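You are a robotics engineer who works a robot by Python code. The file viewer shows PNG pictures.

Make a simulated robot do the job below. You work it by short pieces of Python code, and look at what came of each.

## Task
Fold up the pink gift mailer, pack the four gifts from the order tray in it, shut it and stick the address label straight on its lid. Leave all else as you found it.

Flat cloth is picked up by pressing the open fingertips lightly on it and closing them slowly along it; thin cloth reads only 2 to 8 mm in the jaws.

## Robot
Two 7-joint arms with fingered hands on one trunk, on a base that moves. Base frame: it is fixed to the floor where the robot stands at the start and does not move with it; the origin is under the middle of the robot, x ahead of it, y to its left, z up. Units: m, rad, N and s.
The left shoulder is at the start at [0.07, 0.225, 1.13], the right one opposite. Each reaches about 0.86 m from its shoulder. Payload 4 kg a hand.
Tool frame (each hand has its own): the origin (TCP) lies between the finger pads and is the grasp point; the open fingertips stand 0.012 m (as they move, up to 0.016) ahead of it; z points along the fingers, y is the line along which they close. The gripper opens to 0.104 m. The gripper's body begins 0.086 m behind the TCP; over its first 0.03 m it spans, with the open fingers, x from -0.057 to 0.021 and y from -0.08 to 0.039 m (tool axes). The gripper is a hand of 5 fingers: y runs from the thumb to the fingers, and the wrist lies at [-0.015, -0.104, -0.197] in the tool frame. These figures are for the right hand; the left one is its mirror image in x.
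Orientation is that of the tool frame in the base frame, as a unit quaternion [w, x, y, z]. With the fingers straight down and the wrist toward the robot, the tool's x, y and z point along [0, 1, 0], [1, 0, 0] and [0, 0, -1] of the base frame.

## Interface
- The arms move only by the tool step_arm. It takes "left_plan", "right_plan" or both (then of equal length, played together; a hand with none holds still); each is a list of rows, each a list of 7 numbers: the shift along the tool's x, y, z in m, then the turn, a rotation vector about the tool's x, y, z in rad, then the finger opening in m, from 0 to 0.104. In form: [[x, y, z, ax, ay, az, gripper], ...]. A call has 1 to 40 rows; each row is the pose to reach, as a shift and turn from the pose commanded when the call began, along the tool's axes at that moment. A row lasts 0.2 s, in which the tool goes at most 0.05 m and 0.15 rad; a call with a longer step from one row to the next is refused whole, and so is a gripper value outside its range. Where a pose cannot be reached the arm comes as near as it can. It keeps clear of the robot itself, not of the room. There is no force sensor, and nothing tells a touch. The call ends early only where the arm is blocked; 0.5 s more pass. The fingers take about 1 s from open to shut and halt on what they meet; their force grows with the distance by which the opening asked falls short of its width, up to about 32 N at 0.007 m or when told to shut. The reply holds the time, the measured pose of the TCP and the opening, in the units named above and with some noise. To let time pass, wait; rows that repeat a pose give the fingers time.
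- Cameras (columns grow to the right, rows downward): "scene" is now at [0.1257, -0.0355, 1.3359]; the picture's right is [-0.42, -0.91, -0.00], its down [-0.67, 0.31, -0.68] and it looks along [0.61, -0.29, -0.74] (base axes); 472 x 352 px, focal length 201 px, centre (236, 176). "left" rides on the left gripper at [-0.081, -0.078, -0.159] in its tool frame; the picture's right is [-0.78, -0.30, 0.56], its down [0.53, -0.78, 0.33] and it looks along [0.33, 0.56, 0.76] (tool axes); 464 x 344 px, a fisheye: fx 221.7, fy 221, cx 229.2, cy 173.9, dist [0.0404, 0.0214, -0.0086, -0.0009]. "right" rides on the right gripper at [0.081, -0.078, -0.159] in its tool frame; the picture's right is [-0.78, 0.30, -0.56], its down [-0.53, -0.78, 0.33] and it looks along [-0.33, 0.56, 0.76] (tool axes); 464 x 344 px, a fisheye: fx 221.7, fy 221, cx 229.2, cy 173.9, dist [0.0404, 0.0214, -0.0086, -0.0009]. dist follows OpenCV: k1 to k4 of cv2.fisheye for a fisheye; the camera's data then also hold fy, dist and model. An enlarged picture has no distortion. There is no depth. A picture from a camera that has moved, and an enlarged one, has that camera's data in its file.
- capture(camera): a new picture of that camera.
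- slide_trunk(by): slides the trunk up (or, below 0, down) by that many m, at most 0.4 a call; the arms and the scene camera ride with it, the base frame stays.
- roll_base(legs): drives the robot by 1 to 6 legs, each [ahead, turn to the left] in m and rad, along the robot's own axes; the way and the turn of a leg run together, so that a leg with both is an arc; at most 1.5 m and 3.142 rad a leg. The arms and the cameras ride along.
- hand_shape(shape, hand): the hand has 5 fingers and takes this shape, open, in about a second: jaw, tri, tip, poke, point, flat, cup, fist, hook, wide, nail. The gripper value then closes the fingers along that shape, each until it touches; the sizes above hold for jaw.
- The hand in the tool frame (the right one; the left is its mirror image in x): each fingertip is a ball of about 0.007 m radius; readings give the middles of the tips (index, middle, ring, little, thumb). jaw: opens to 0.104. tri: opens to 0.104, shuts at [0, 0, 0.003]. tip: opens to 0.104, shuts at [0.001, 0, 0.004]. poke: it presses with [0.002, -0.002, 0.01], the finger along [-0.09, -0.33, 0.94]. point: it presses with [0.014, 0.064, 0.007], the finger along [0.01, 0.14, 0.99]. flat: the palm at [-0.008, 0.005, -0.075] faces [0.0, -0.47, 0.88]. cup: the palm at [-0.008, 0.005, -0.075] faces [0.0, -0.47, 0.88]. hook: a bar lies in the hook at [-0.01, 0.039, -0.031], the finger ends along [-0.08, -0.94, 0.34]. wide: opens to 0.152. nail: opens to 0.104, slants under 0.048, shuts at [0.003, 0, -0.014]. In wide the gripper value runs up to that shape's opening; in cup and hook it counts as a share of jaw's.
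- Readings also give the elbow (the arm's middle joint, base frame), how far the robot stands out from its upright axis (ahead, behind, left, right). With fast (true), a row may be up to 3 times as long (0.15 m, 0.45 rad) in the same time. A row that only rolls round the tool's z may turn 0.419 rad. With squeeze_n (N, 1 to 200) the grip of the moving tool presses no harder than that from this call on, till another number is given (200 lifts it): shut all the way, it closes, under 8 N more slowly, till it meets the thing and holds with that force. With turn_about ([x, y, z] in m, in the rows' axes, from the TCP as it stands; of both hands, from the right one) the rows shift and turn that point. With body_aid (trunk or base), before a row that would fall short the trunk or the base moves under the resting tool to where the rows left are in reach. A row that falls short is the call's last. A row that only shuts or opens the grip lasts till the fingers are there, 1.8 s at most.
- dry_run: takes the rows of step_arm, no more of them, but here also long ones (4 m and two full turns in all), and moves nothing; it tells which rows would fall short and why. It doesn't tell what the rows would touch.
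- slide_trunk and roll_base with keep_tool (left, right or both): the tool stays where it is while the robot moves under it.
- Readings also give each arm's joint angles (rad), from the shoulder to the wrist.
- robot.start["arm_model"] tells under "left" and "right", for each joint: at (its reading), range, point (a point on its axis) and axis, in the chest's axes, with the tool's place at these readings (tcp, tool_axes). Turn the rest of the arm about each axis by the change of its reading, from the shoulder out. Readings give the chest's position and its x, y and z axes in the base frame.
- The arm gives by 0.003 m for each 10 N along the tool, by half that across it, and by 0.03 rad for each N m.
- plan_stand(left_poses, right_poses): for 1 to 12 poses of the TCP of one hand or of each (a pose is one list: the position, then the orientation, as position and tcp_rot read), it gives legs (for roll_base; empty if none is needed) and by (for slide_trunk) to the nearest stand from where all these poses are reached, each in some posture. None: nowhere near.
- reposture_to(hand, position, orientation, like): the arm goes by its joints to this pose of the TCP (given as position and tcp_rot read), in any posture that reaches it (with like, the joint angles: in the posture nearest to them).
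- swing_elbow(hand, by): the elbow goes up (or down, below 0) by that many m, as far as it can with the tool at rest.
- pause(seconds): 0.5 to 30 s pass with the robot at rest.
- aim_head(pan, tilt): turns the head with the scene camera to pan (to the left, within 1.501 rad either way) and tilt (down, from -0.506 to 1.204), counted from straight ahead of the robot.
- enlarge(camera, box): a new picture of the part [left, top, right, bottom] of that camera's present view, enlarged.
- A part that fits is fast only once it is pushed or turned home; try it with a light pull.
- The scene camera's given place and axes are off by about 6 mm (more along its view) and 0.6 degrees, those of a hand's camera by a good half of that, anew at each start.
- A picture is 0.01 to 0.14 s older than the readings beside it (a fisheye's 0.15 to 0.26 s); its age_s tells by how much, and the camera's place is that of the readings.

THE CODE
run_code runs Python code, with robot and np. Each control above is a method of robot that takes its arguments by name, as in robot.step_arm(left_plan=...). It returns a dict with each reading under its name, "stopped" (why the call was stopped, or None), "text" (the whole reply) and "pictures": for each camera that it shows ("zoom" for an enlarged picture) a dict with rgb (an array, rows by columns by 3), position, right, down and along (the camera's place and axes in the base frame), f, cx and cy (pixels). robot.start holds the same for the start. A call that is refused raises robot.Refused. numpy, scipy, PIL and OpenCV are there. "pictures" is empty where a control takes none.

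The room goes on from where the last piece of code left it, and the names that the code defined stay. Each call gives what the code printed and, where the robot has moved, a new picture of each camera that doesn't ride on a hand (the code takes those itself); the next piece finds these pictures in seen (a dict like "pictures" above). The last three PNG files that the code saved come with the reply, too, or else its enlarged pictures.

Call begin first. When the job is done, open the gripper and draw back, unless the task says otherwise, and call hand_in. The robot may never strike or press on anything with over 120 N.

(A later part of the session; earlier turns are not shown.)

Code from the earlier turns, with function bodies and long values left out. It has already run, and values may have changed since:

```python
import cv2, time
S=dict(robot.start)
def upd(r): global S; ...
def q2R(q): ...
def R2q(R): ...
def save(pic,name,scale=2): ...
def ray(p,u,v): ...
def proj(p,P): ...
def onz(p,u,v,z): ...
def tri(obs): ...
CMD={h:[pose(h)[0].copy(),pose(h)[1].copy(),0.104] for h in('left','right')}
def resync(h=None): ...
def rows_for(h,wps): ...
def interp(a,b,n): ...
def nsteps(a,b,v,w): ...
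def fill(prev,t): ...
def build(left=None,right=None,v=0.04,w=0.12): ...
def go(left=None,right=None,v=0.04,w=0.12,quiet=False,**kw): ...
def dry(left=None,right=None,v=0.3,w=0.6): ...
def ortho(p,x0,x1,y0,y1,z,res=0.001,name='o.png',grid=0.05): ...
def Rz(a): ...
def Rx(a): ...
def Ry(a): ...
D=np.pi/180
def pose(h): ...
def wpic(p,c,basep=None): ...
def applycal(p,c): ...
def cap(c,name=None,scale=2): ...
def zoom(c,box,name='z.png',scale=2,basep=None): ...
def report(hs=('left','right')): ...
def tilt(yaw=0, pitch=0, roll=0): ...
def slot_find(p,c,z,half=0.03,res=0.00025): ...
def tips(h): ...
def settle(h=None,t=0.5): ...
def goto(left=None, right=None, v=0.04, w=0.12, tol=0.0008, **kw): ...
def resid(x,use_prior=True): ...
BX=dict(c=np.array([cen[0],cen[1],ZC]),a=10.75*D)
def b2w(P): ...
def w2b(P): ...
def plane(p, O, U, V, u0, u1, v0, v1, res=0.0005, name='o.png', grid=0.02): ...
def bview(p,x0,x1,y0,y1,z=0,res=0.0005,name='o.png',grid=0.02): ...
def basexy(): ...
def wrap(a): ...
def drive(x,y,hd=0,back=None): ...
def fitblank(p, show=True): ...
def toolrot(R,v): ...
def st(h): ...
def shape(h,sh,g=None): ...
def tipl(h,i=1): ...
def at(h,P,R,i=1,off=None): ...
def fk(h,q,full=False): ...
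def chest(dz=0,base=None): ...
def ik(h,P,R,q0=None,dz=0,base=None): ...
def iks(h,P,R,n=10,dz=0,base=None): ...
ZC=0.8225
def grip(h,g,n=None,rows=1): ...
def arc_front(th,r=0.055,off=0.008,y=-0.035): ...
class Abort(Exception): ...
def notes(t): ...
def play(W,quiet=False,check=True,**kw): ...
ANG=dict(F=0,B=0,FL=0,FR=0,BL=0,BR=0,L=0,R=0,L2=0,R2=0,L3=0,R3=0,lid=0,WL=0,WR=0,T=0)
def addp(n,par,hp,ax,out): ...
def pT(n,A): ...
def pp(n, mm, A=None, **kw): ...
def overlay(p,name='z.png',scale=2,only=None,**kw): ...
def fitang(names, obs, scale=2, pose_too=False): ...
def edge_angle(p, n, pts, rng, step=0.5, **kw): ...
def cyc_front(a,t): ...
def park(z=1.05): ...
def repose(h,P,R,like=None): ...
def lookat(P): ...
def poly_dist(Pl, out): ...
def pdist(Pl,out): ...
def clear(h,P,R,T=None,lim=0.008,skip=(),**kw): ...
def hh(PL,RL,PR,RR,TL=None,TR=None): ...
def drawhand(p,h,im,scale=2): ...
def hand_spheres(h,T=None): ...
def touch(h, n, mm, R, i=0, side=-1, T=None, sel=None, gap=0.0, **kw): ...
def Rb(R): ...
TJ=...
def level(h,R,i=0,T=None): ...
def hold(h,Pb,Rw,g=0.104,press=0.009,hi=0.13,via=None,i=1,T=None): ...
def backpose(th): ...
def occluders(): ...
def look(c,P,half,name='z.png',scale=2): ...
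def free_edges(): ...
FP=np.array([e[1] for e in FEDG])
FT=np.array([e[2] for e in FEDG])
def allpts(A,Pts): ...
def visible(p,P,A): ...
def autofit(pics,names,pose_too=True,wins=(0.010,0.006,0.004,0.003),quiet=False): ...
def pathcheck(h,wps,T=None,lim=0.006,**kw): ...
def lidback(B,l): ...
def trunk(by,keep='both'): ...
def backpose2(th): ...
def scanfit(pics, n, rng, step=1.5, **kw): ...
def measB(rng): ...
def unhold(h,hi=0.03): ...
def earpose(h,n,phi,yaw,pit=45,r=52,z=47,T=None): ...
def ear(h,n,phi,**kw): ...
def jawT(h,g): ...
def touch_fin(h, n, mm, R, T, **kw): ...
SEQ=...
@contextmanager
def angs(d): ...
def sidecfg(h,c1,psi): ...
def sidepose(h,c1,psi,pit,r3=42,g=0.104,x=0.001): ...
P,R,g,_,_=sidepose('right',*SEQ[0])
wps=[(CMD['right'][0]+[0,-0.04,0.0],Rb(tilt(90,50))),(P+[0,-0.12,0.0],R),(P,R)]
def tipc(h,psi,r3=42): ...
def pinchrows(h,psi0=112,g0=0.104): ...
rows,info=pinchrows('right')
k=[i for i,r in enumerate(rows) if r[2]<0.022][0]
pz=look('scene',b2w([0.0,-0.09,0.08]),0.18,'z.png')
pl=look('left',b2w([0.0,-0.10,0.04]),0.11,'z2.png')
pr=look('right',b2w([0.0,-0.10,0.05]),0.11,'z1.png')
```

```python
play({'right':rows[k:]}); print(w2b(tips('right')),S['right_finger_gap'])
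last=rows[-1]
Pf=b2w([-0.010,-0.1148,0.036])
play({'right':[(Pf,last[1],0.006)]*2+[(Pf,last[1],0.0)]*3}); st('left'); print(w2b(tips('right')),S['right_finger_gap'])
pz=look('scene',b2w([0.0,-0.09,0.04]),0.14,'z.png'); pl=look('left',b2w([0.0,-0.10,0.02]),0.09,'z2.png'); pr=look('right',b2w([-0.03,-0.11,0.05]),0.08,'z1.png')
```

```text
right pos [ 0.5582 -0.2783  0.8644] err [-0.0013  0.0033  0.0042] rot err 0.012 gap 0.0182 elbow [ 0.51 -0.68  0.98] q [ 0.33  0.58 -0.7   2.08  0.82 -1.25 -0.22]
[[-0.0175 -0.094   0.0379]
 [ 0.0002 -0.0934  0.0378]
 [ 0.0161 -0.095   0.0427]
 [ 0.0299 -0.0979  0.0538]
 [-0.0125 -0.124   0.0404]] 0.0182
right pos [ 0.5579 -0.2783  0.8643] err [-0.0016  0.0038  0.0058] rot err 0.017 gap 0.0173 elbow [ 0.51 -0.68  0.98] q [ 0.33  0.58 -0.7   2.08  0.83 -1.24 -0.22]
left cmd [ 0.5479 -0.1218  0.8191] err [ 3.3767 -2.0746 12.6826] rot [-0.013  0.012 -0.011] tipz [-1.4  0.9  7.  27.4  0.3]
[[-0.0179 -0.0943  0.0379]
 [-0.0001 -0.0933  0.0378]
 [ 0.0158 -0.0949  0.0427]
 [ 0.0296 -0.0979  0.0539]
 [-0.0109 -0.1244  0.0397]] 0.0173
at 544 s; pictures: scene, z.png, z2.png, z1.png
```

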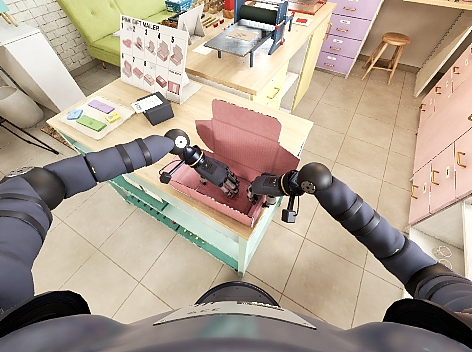

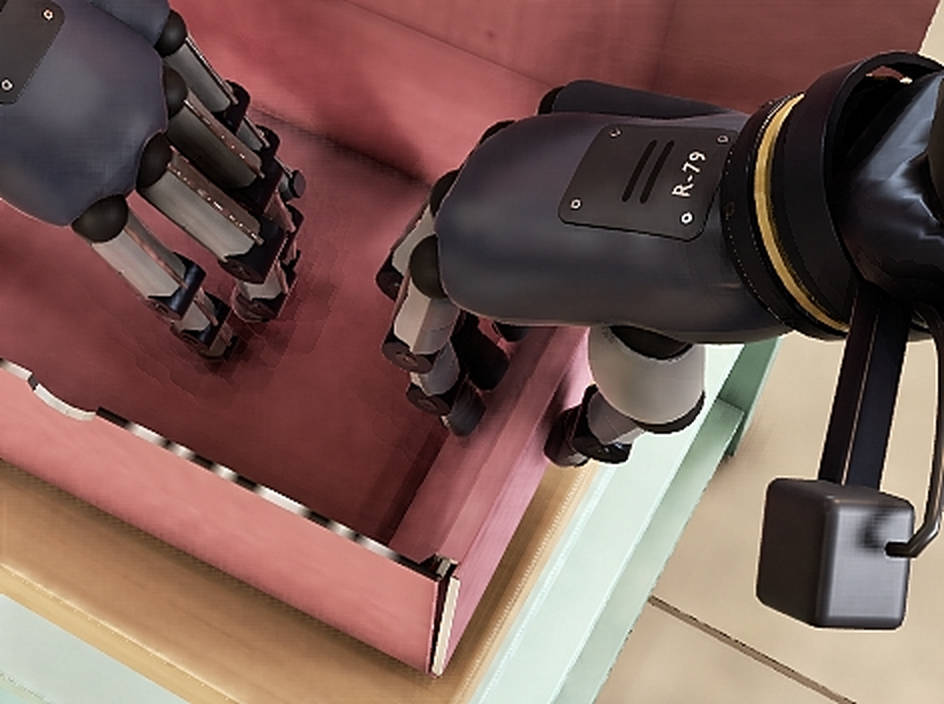

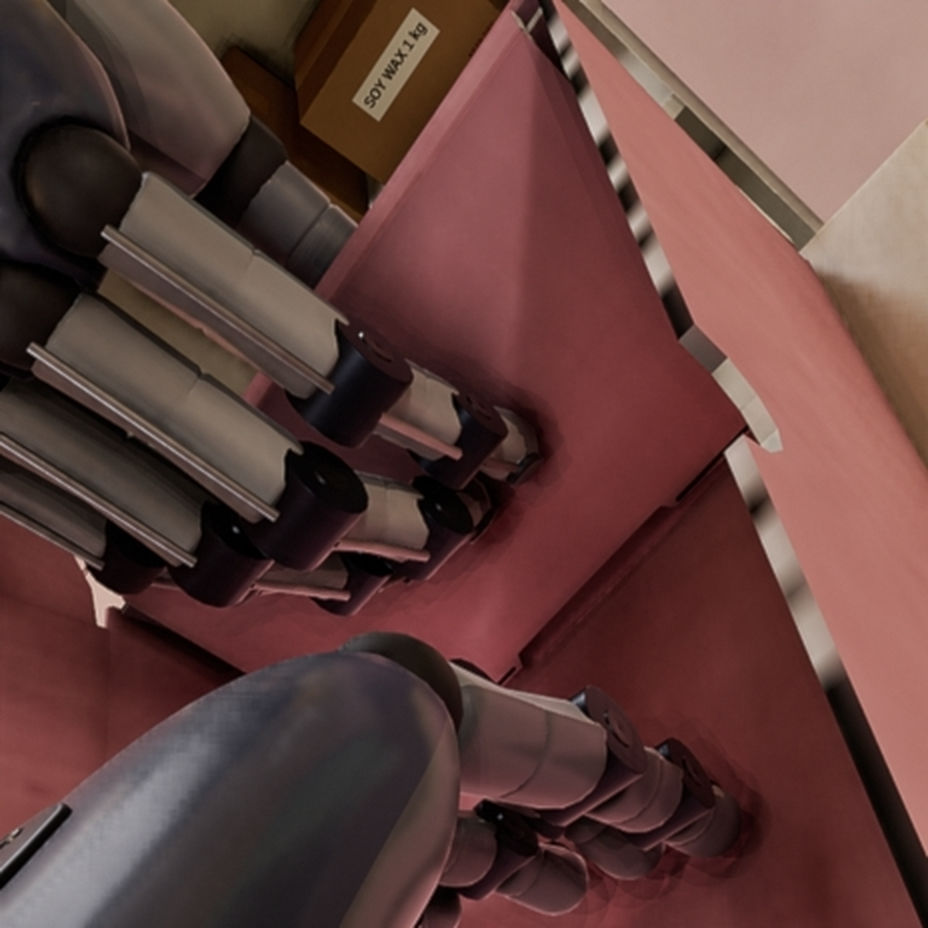

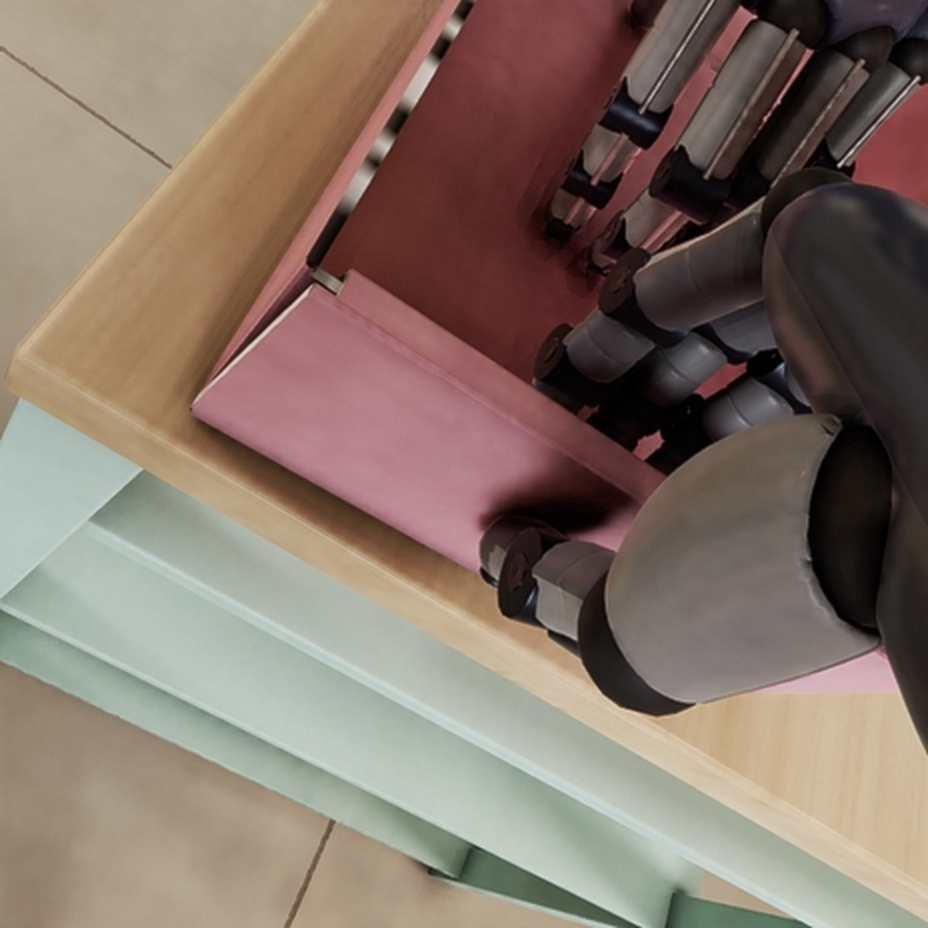

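```python
go(right=(CMD['right'][0]+[-0.001,0.002,0.007],),v=0.003); print(w2b(tips('right')),S['right_finger_gap'])
grip('right',0.0,200,rows=3); st('right'); st('left'); print(w2b(tips('right')))
pz=look('scene',b2w([0.0,-0.09,0.04]),0.14,'z.png'); pl=look('left',b2w([0.0,-0.10,0.02]),0.09,'z2.png'); pr=look('scene',b2w([-0.07,-0.11,0.05]),0.05,'z1.png')
```

```text
right pos [ 0.5563 -0.2783  0.8644] err [-0.0022  0.0018 -0.0011] rot err 0.006 gap 0.0175 elbow [ 0.51 -0.67  0.97] q [ 0.34  0.57 -0.7   2.08  0.82 -1.26 -0.21]
[[-0.0192 -0.0947  0.0384]
 [-0.0012 -0.0933  0.0391]
 [ 0.0142 -0.0949  0.0425]
 [ 0.028  -0.0978  0.0536]
 [-0.0125 -0.1244  0.0399]] 0.0175
right gap 0.0092 [[0.0043, 0.009, 0.0028], [-0.0107, 0.0099, 0.0022], [-0.0267, 0.0104, -0.001], [-0.0426, 0.0113, -0.012], [-0.0011, -0.0099, 0.0011]]
right cmd [ 0.5585 -0.2801  0.8655] err [-1.701  -1.8767 -3.    ] rot [ 0.002 -0.    -0.001] tipz [30.2 30.8 34.  45.  31.9]
left cmd [ 0.5479 -0.1218  0.8191] err [ 3.4124 -2.4853 12.7826] rot [-0.014  0.008 -0.006] tipz [-2.2  1.   7.  27.3  0.3]
[[-0.017  -0.1056  0.0372]
 [-0.002  -0.1047  0.0378]
 [ 0.014  -0.1042  0.041 ]
 [ 0.0299 -0.1032  0.052 ]
 [-0.0116 -0.1245  0.0389]]
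at 553 s; pictures: scene, z.png, z2.png, z1.png
```

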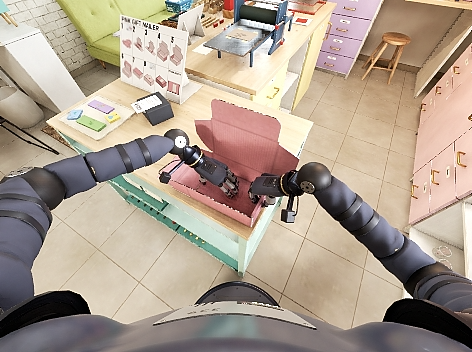

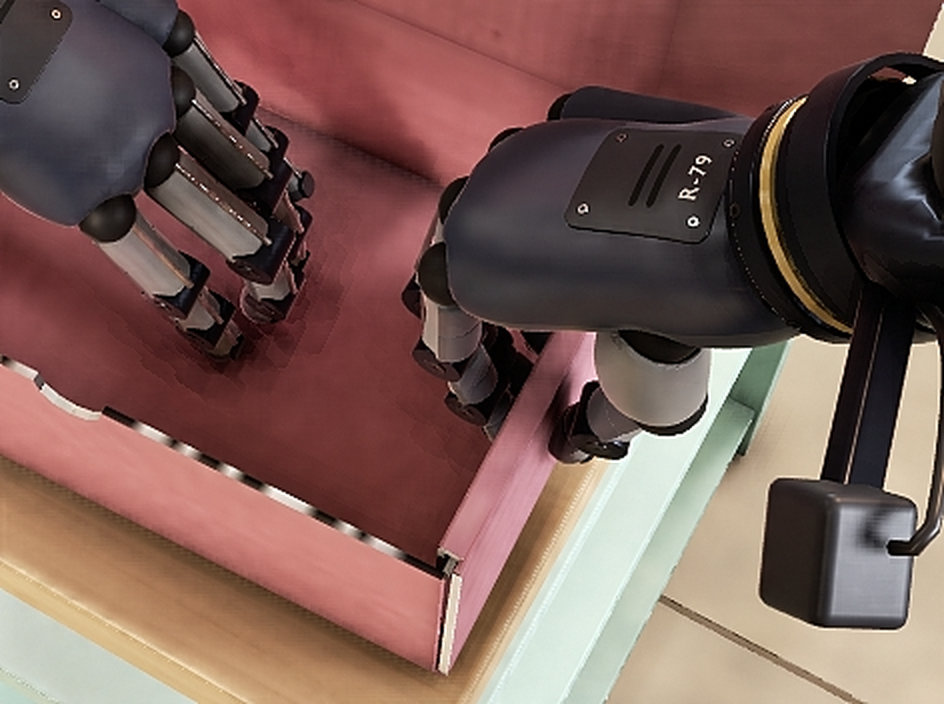

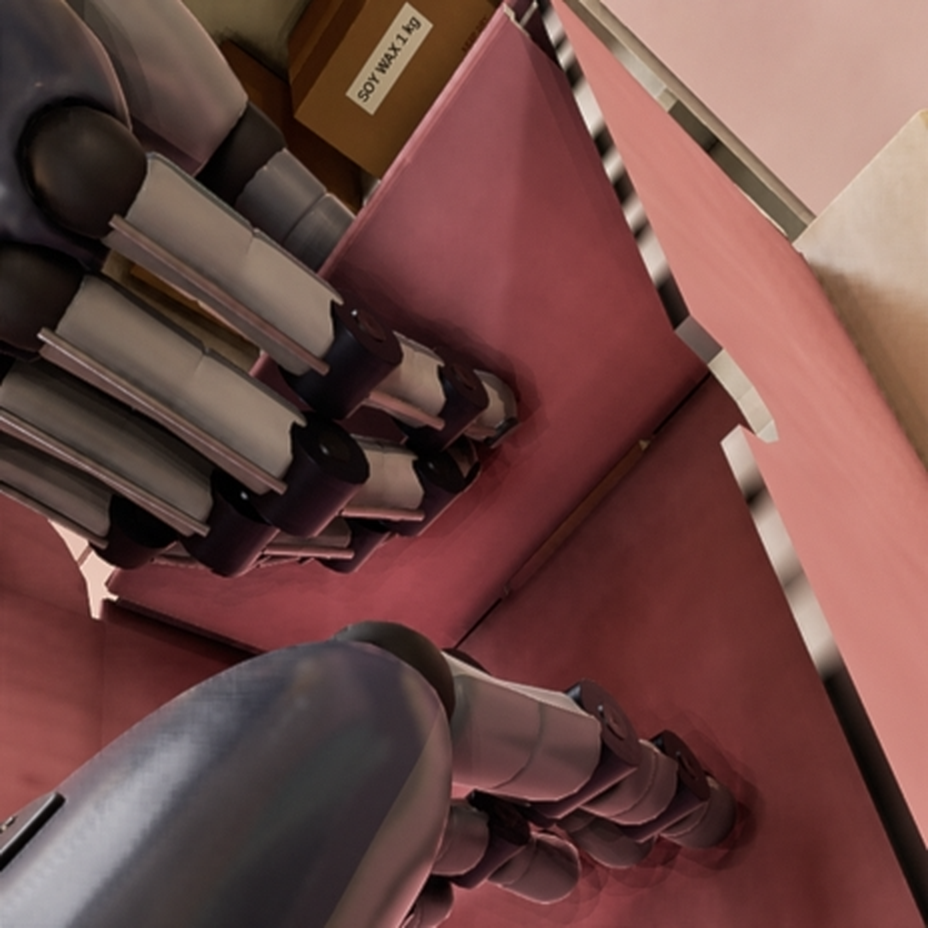

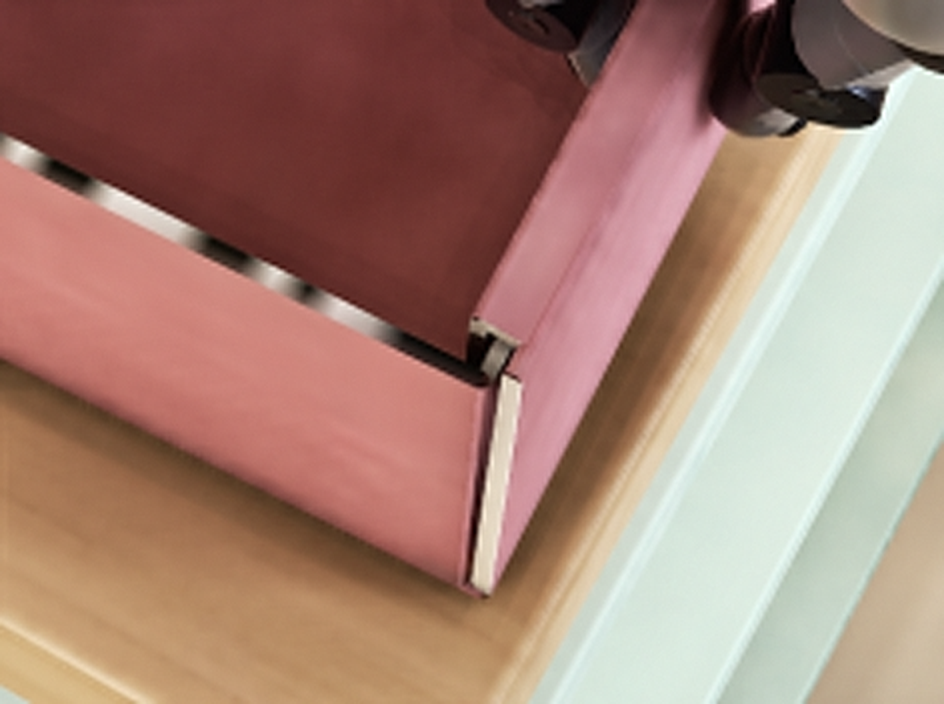

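```python
upd(robot.pause(seconds=4))
resync('right'); grip('right',0.03,rows=2); grip('right',0.06,rows=2)
go(right=(CMD['right'][0]+[0,0,0.08],),v=0.02); upd(robot.pause(seconds=2))
ANG.update(R=90,R2=90,R3=90,FR=90,BR=90)
pz=look('scene',b2w([0.0,-0.05,0.06]),0.2,None); pl=look('left',b2w([0.0,-0.11,0.03]),0.09,'z2.png'); pr=look('right',b2w([0,-0.11,0.04]),0.1,'z1.png')
autofit([pz,pr],['F','B','lid','R'],wins=(0.006,0.004)); overlay(pz)
```

```text
right gap 0.0284 [[0.0063, 0.0218, 0.0035], [-0.0112, 0.0224, 0.0042], [-0.0266, 0.0223, -0.0001], [-0.0433, 0.0237, -0.0118], [0.0001, -0.0236, 0.0029]]
right gap 0.0603 [[0.0069, 0.0354, 0.0035], [-0.0114, 0.0376, 0.0033], [-0.0271, 0.0365, -0.0001], [-0.0438, 0.0403, -0.0124], [-0.0003, -0.0394, 0.003]]
right pos [ 0.5585 -0.2818  0.9463] err [ 0.0023 -0.0002  0.0022] rot err 0.007 gap 0.0603 elbow [ 0.55 -0.66  0.99] q [ 0.49  0.56 -0.65  2.2   0.93 -1.47 -0.08]
{'F': 87.5, 'B': 86.0, 'lid': 0.6, 'R': 91.3} [ 0.5639 -0.1664] 2.29 n 106 med 0.68
at 572 s; pictures: scene, z2.png, z1.png, z.png
```

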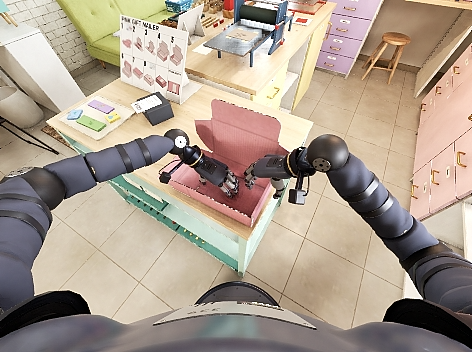

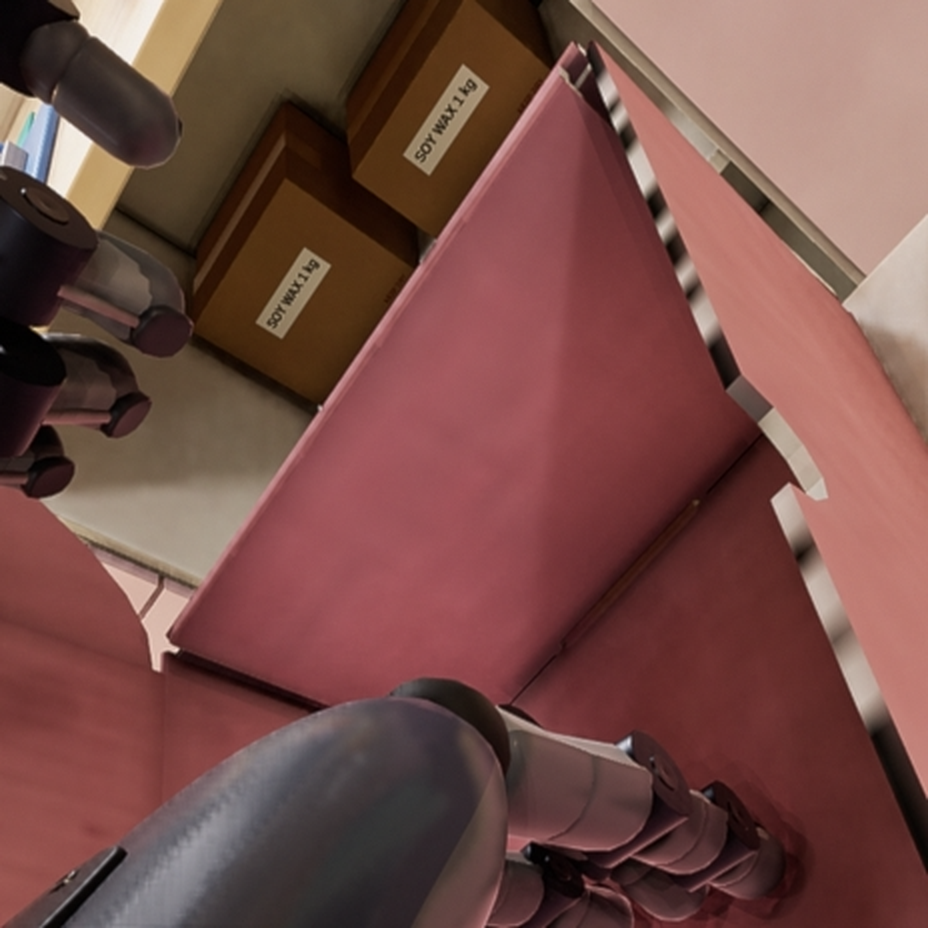

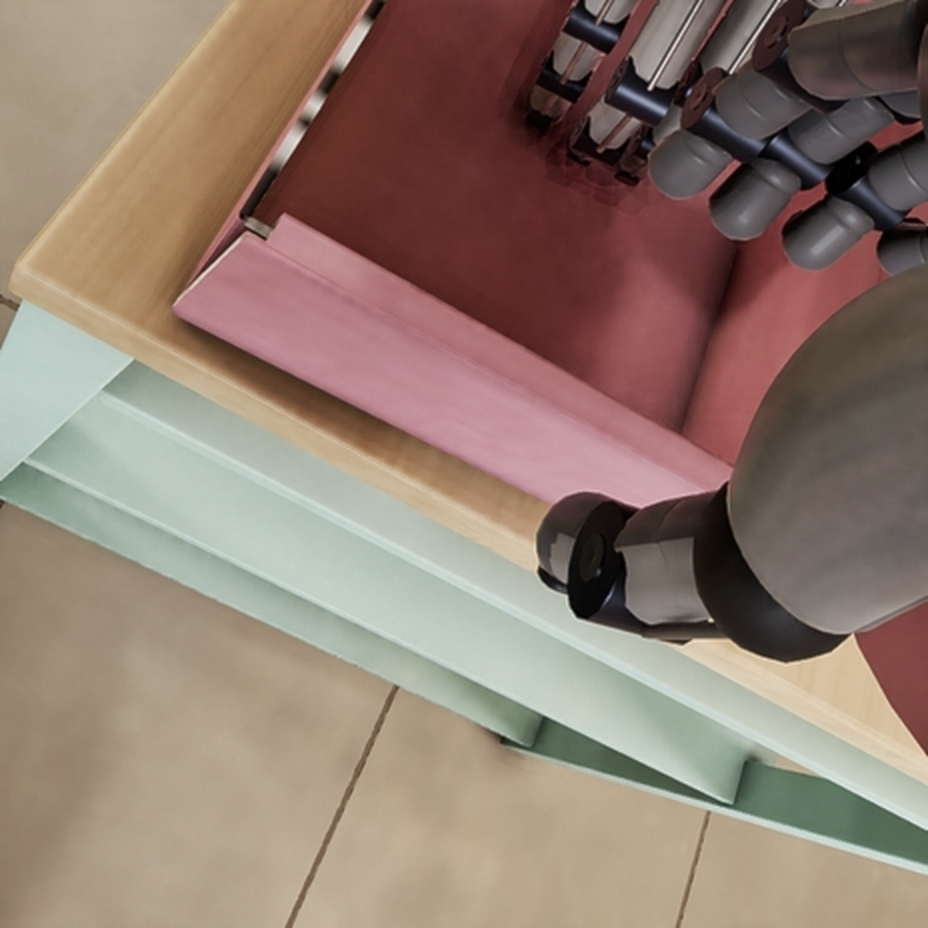

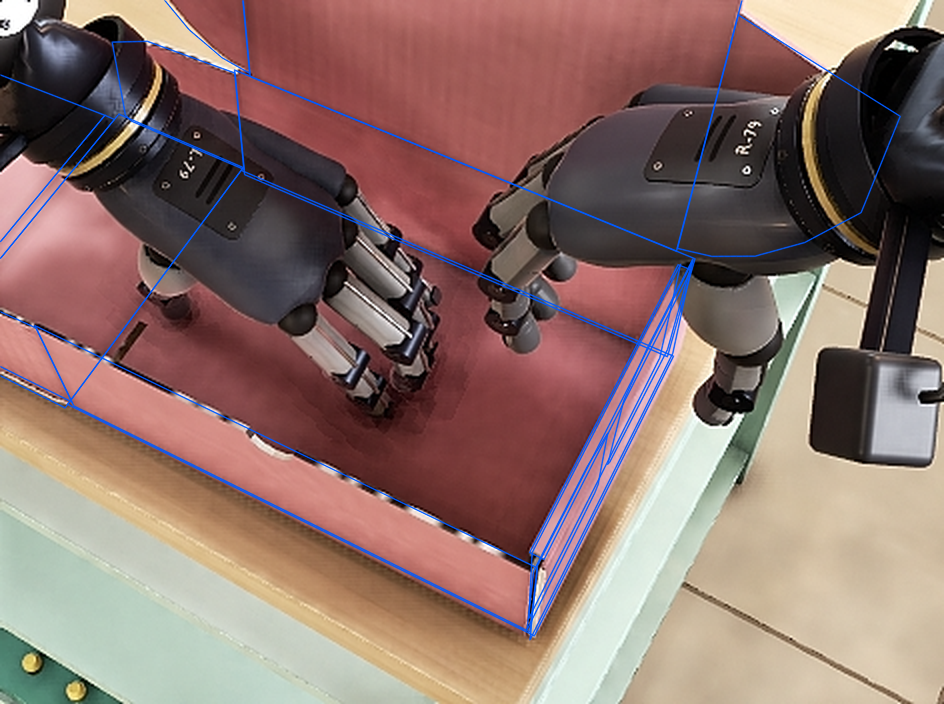

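```python
unhold('left',0.13)
goto(left=(b2w([-0.16,0.20,0.20]),Rb(tilt(-50,10))))
pz=look('scene',b2w([0.0,0.03,0.08]),0.28,None); autofit([pz],['F','B','lid','T'],wins=(0.006,0.004)); overlay(pz)
Rg=Rb(tilt(90,0)); Pg=b2w([-0.012,-0.1148,0.052])
tgt=np.array([0.577,-0.125,ZC]); a1=45*D
def carry(h,tgt,a1,n=12,lift=0.0015):
    P0,R0=CMD[h][0],CMD[h][1]; loc=w2b(P0); c0=BX['c'].copy(); a0=BX['a']; out=[]
    for t in np.linspace(0,1,n+1)[1:]:
        a=a0+(a1-a0)*t; out.append((c0+(tgt-c0)*t+Rz(a)@loc+[0,0,lift if t<1 else 0],Rz(a-a0)@R0))
    return out
dry(right=[(Pg,Rg),(tgt+Rz(a1)@w2b(Pg),Rz(a1-BX['a'])@Rg)],v=0.04,w=0.12)
print(ik('right',tgt+Rz(a1)@w2b(Pg),Rz(a1-BX['a'])@Rg)[:4])
```

```text
left pos [0.3976 0.0286 1.0207] err [ 0.0016  0.0016 -0.0018] rot err 0.005 gap 0.0985 elbow [0.01 0.12 1.22] q [ 1.06  1.45 -1.15  1.97  2.17 -1.01 -1.05]
{'F': 87.7, 'B': 86.9, 'lid': -0.9, 'T': -1.3} [ 0.5633 -0.1665] 1.87 n 220 med 0.57
every row is in reach
right fingertips at the last pose, as now bent (base frame): [[0.524, -0.384, 0.871], [0.54, -0.377, 0.871], [0.554, -0.37, 0.875], [0.567, -0.36, 0.887], [0.563, -0.45, 0.872]]
(array([ 0.7541,  0.2904, -0.6854,  1.3363,  1.2711, -1.5815, -1.204 ]), np.float64(8.893632979669252e-06), 6.0140686163605146e-05, array([ 0.5783, -0.5412,  1.0176]))
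at 581 s; pictures: scene, z.png
```

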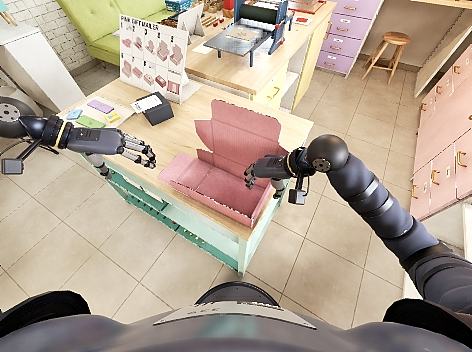

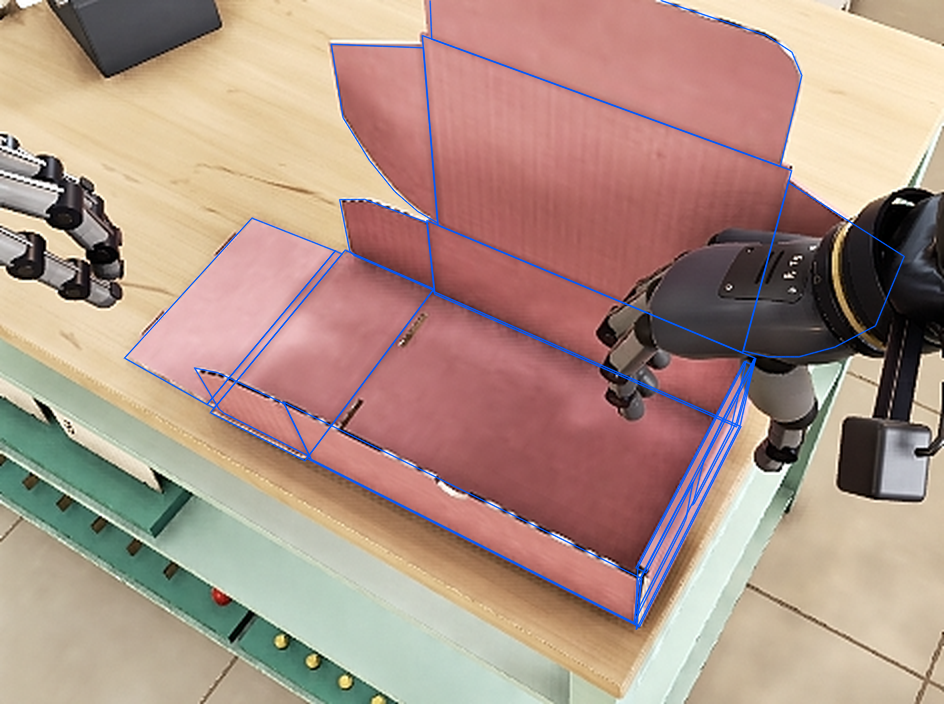

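```python
goto(left=(CMD['left'][0]+[-0.04,0.05,0.0],),right=(Pg+[0,0,0.05],Rg,0.04))
goto(right=(Pg,Rg,0.04),v=0.015)
grip('right',0.02); grip('right',0.0,25,rows=2)
go(right=carry('right',tgt,a1,lift=0.0005),v=0.01,w=0.04)
BX['c']=tgt.copy(); BX['a']=a1
grip('right',0.04,200,rows=2); go(right=(CMD['right'][0]+[0,0,0.06],),v=0.02)
pz=look('scene',b2w([0.0,0.05,0.08]),0.3,None); autofit([pz],['F','B','lid','T'],wins=(0.015,0.008,0.005,0.004)); overlay(pz)
```

```text
left pos [0.3553 0.0767 1.0219] err [-0.0008 -0.0003 -0.0006] rot err 0.005 gap 0.0985 elbow [-0.02  0.11  1.23] q [ 1.01  1.57 -1.14  1.88  2.31 -1.09 -1.27]
right pos [ 0.5558 -0.2815  0.924 ] err [ 0.0007  0.0002 -0.0005] rot err 0.009 gap 0.0389 elbow [ 0.54 -0.66  0.98] q [ 0.42  0.56 -0.65  2.19  0.88 -1.42 -0.1 ]
right pos [ 0.5563 -0.2815  0.8749] err [0.0012 0.0001 0.0004] rot err 0.006 gap 0.0389 elbow [ 0.52 -0.68  0.98] q [ 0.34  0.58 -0.68  2.11  0.83 -1.29 -0.18]
right gap 0.0175 [[0.0071, 0.0162, 0.0037], [-0.0113, 0.0171, 0.0036], [-0.0272, 0.0181, 0.0003], [-0.0418, 0.0193, -0.0117], [0.0002, -0.0161, 0.003]]
right gap 0.0041 [[0.0081, 0.0098, 0.0041], [-0.0104, 0.0081, 0.004], [-0.0269, 0.0067, -0.0005], [-0.0426, 0.0046, -0.0135], [0.002, -0.0086, 0.0029]]
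right pos [ 0.6513 -0.2149  0.8759] err [ 0.0016 -0.0002  0.0014] rot err 0.0 gap 0.0028 elbow [ 0.59 -0.55  1.03] q [ 0.81  0.35 -0.8   1.34  1.37 -1.51 -1.18]
right gap 0.0379 [[0.0057, 0.0275, 0.0037], [-0.0116, 0.027, 0.0045], [-0.0286, 0.0269, -0.0004], [-0.0436, 0.0294, -0.0121], [0.0, -0.0283, 0.0029]]
right pos [ 0.6486 -0.2162  0.9359] err [-0.0011 -0.0015  0.0014] rot err 0.006 gap 0.0379 elbow [ 0.61 -0.55  1.05] q [ 0.88  0.36 -0.77  1.43  1.41 -1.59 -1.07]
{'F': 75.3, 'B': 110.5, 'lid': -40.8, 'T': 26.3} [ 0.5917 -0.11  ] 44.6 n 107 med 1.06
at 596 s; pictures: scene, z.png
```

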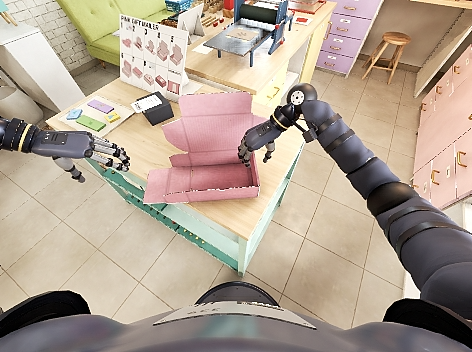

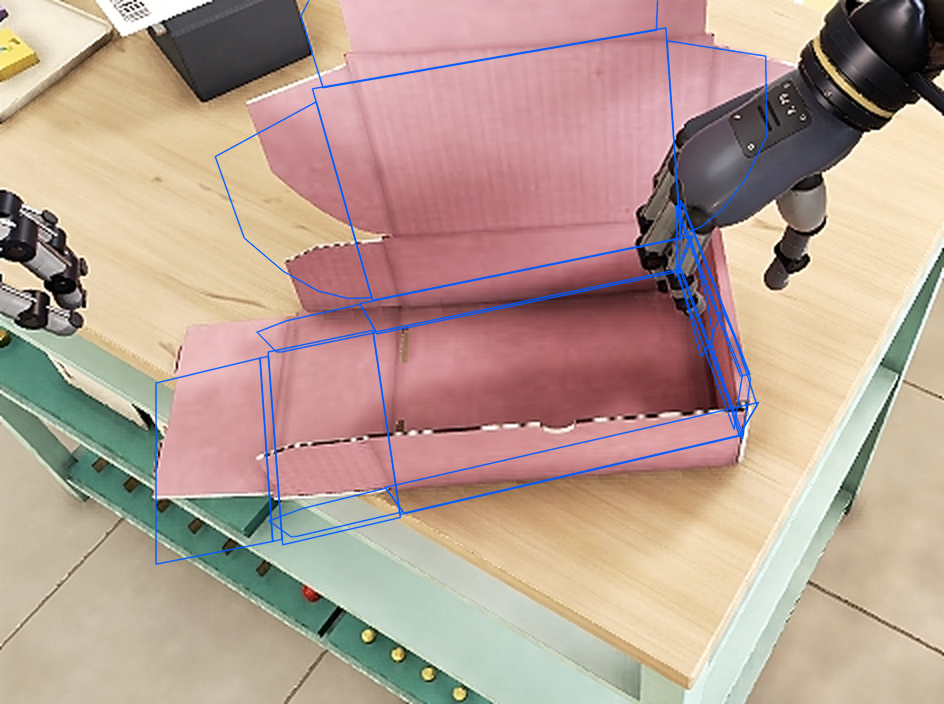

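```python
ANG.update(F=88,B=87,lid=-1,T=-1); BX['c']=tgt.copy(); BX['a']=35*D
fitang([],[(pz,'base',(-76,-118),(738,461)),(pz,'F',(-151,-115.5),(738,408)),(pz,'L3',(-71,273),(158,497)),(pz,'L3',(71,273),(188,326)),(pz,'base',(40.4,111.7),(404,345))],pose_too=True)
autofit([pz],['F','B','lid','T'],wins=(0.006,0.004)); overlay(pz)
print(pp('L3',[(-71,273),(0,273),(71,273),(0,242),(30,242),(-78,118)]))
pr=look('right',b2w([0,-0.11,0.04]),0.1,'z1.png')
```

```text
{} [ 0.5957 -0.114   0.8225] 34.5 res [0.7 4.2 3.9 1.3 0.8]
{'F': 87.9, 'B': 87.4, 'lid': -3.6, 'T': 34.3} [ 0.5942 -0.1144] 34.31 n 228 med 0.69
[[ 0.3816  0.0711  0.8225]
 [ 0.4403  0.1111  0.8225]
 [ 0.4989  0.1511  0.8225]
 [ 0.4578  0.0855  0.8225]
 [ 0.4825  0.1024  0.8225]
 [ 0.4632 -0.0609  0.8225]]
at 596 s; pictures: z.png, z1.png
```

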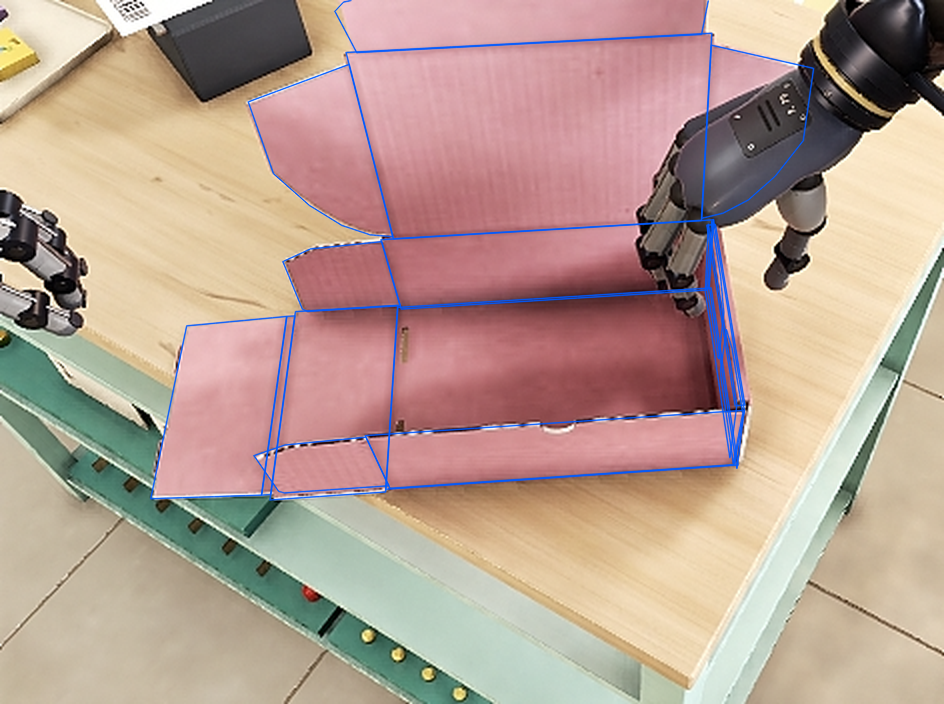

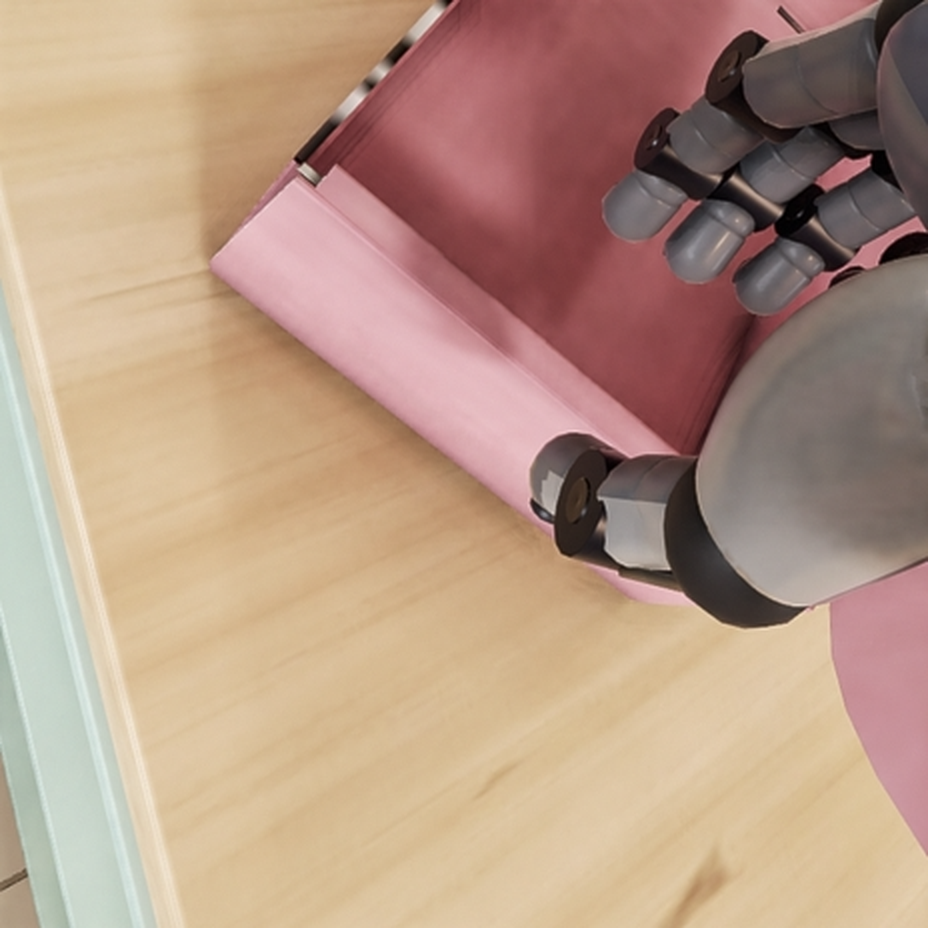

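```python
ANG['T']=-1; ANG['lid']=-1
Rg=Rb(tilt(90,0)); Pg=b2w([-0.012,-0.1148,0.052])
goto(right=(Pg+[0,0,0.05],Rg,0.04)); goto(right=(Pg,Rg,0.04),v=0.015)
grip('right',0.02); grip('right',0.0,25,rows=2)
tgt=np.array([0.563,-0.125,ZC]); a1=49*D
go(right=carry('right',tgt,a1,lift=0.0005),v=0.01,w=0.04)
grip('right',0.04,200,rows=2); go(right=(CMD['right'][0]+[0,0,0.06],),v=0.02)
def posescan(p,center,span=(0.02,0.02,14),n=(5,5,15),pivot=(0,-0.115)):
    g=cv2.GaussianBlur(p['rgb'].astype(np.float32),(0,0),2.0); gx=cv2.Sobel(g,cv2.CV_32F,1,0); gy=cv2.Sobel(g,cv2.CV_32F,0,1)
    BX['c']=np.array(center[0]); BX['a']=center[1]; P=allpts(ANG,FP); k=visible(p,P,ANG); L=w2b(P[k]); L2=w2b(allpts(ANG,FP+FT)[k]); piv=np.array([*pivot,0]); pw=b2w(piv); best=(-1,)
    H,W_=g.shape[:2]
    for da in np.linspace(-1,1,n[2])*span[2]*D:
        for dx in np.linspace(-1,1,n[0])*span[0]:
            for dy in np.linspace(-1,1,n[1])*span[1]:
                a=center[1]+da; c=pw-Rz(a)@piv+[dx,dy,0]; uv=proj(p,L@Rz(a).T+c); t=proj(p,L2@Rz(a).T+c)-uv; t/=np.linalg.norm(t,axis=1)[:,None]+1e-9
                i=np.clip(np.round(uv[:,1]).astype(int),0,H-1); j=np.clip(np.round(uv[:,0]).astype(int),0,W_-1)
                s=np.minimum(np.linalg.norm(-gx[i,j]*t[:,1:]+gy[i,j]*t[:,:1],axis=1),70).mean()
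                if s>best[0]: best=(s,c,a)
    BX['c'],BX['a']=best[1],best[2]
pz=look('scene',tgt+[0,0.05,0.1],0.33,None); posescan(pz,(tgt,a1-5*D),span=(0.008,0.008,10),n=(5,5,21)); autofit([pz],['F','B'],wins=(0.006,0.004)); overlay(pz)
print(pp('L3',[(-71,273),(0,273),(71,273),(0,242),(30,242),(-78,118)]))
```

```text
right pos [ 0.6489 -0.2157  0.9246] err [-0.0001  0.0003  0.0001] rot err 0.005 gap 0.0379 elbow [ 0.6  -0.57  1.04] q [ 0.81  0.39 -0.75  1.52  1.33 -1.5  -0.9 ]
right pos [ 0.6502 -0.2164  0.8745] err [ 0.0012 -0.0004  0.    ] rot err 0.005 gap 0.0379 elbow [ 0.59 -0.57  1.02] q [ 0.75  0.38 -0.77  1.44  1.29 -1.42 -0.99]
right gap 0.0193 [[0.006, 0.0175, 0.0041], [-0.0112, 0.0165, 0.0031], [-0.0273, 0.0173, -0.0004], [-0.0419, 0.02, -0.0115], [0.0006, -0.0162, 0.0031]]
right gap 0.0033 [[0.0008, 0.0107, 0.0037], [-0.01, 0.0083, 0.0033], [-0.0266, 0.0061, -0.0006], [-0.0431, 0.0058, -0.0116], [0.0024, -0.0078, 0.0013]]
right pos [ 0.6428 -0.2093  0.8739] err [ 0.001   0.     -0.0006] rot err 0.007 gap 0.002 elbow [ 0.59 -0.55  1.03] q [ 0.82  0.32 -0.81  1.32  1.38 -1.53 -1.23]
right gap 0.0385 [[0.0057, 0.0274, 0.0038], [-0.0103, 0.0269, 0.0042], [-0.0273, 0.0267, 0.0008], [-0.0426, 0.029, -0.0121], [0.0003, -0.0274, 0.0031]]
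right pos [ 0.6424 -0.2071  0.9332] err [ 0.0007  0.0022 -0.0013] rot err 0.007 gap 0.0385 elbow [ 0.61 -0.54  1.05] q [ 0.89  0.33 -0.78  1.4   1.42 -1.61 -1.13]
{'F': 87.1, 'B': 87.0} [ 0.574  -0.1168] 43.01 n 260 med 0.69
[[ 0.3358  0.0344  0.8225]
 [ 0.3878  0.0828  0.8225]
 [ 0.4397  0.1312  0.8225]
 [ 0.4089  0.0601  0.8225]
 [ 0.4308  0.0806  0.8225]
 [ 0.4364 -0.0838  0.8225]]
at 607 s; pictures: scene, z.png
```

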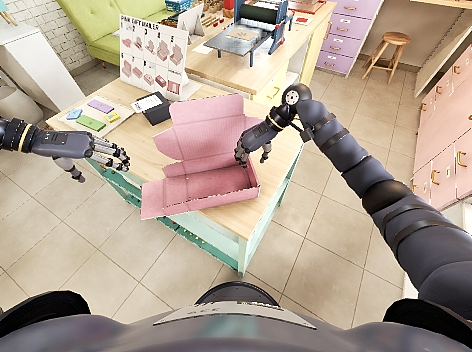

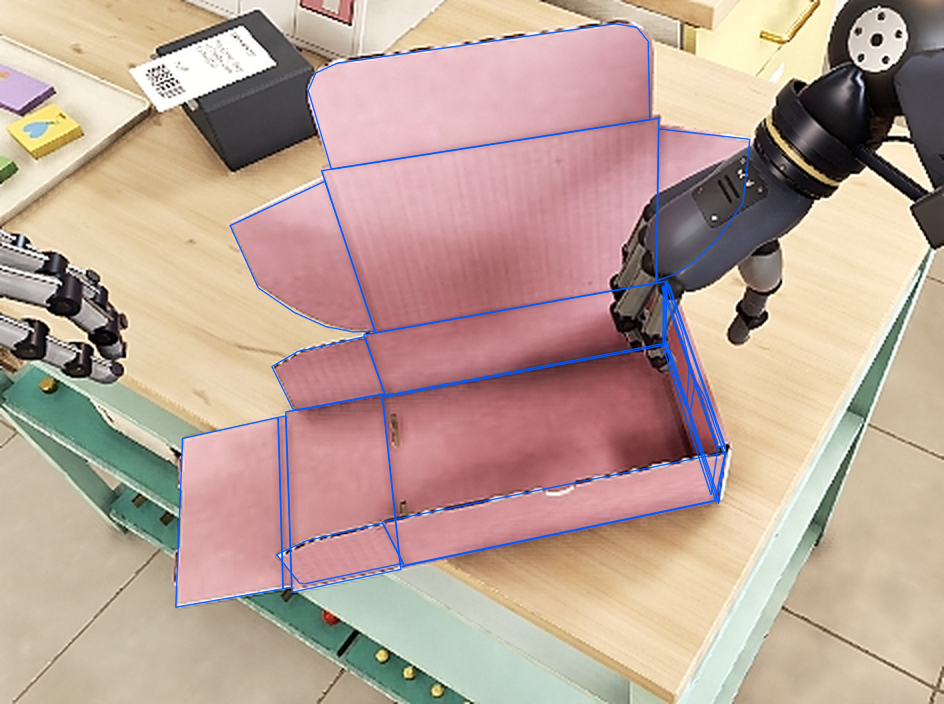

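```python
go(right=(CMD['right'][0]+Rz(BX['a'])@[-0.10,-0.06,0.12],Rb(tilt(70,5))),quiet=True); resync()
go(left=(CMD['left'][0]+[0,0,0.16],),right=(CMD['right'][0]+[0,-0.03,0.13],),quiet=True); resync()
trunk(0.04,None); resync()
park(1.20); print(S['stands out'])
```

```text
None [] [0.0205, -0.4498, 1.2799]
left pos [0.3564 0.0754 1.2231] err [0.0008 0.0008 0.0405] rot err 0.0 gap 0.0985 elbow [-0.01  0.12  1.28] q [ 1.35  1.5  -0.96  1.82  2.33 -1.46 -0.91]
right pos [ 0.6077 -0.353   1.2228] err [0.0002 0.0001 0.0403] rot err 0.0 gap 0.0385 elbow [ 0.64 -0.67  1.18] q [ 1.08  0.76 -0.43  2.01  1.82 -1.72 -0.29]
left pos [ 0.4611 -0.0272  1.1988] err [ 0.0011 -0.0003 -0.0012] rot err 0.003 gap 0.0985 elbow [0.08 0.14 1.27] q [ 1.41  1.23 -1.    2.36  1.31 -1.27  0.72]
right pos [ 0.6546 -0.3752  1.2001] err [-0.0005  0.0008  0.0001] rot err 0.007 gap 0.0385 elbow [ 0.61 -0.74  1.19] q [ 0.95  0.99 -0.43  2.37  1.21 -1.59  0.62]
[0.524, 0.27, 0.602, 0.575]
at 615 s; pictures: scene
```

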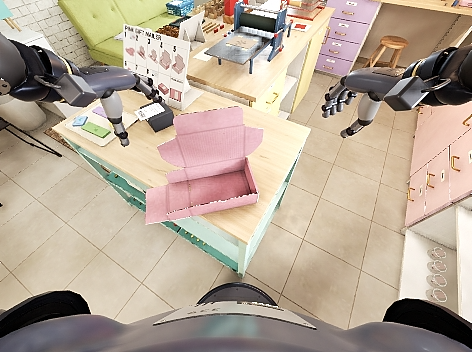

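```python
drive(0.108,-0.20,13*D,back=True)
lookat(b2w([0,0.05,0.03]))
pz=look('scene',b2w([0.02,0.05,0.09]),0.3,None); autofit([pz],['F','B','lid','T'],wins=(0.006,0.004)); overlay(pz)
RHR3=Rb(tilt(88,0,-8)); Ph=b2w([-0.012,-0.02,0.01])
print(clear('right',Ph,RHR3,TJ['right'],0.02))
for y in(-0.02,-0.03,-0.04): print(y,clear('right',b2w([-0.012,y,0.011]),RHR3,TJ['right'],0.02,skip=('base','table')))
for g in(0.08,0.06): print(g,clear('right',b2w([-0.012,-0.025,0.011]),RHR3,jawT('right',g),0.02,skip=('base','table')))
print(ik('right',Ph,RHR3,dz=-0.04)[:4])
```

```text
base None [ 0.1136 -0.1978  0.1826]
{'F': 87.3, 'B': 88.1, 'lid': -2.4, 'T': -2.9} [ 0.5731 -0.1182] 42.95 n 301 med 0.91
[('base', 'index_tip', -1), ('table', 'index_tip', 1)]
-0.02 []
-0.03 [('FR', 'thumb_tip', 18), ('R3', 'thumb_tip', 14)]
-0.04 [('FR', 'thumb_tip', 8), ('BR', 'thumb_tip', 16), ('R', 'thumb_tip', 10), ('R2', 'thumb1', 19), ('R3', 'thumb_tip', 4)]
0.08 []
0.06 []
(array([ 0.6926,  0.3939, -0.9032,  1.5032,  1.359 , -1.4073, -1.3851]), np.float64(1.1017348482134091e-05), 7.687528523923391e-05, array([ 0.4484, -0.4743,  1.0086]))
at 626 s; pictures: scene, z.png
```

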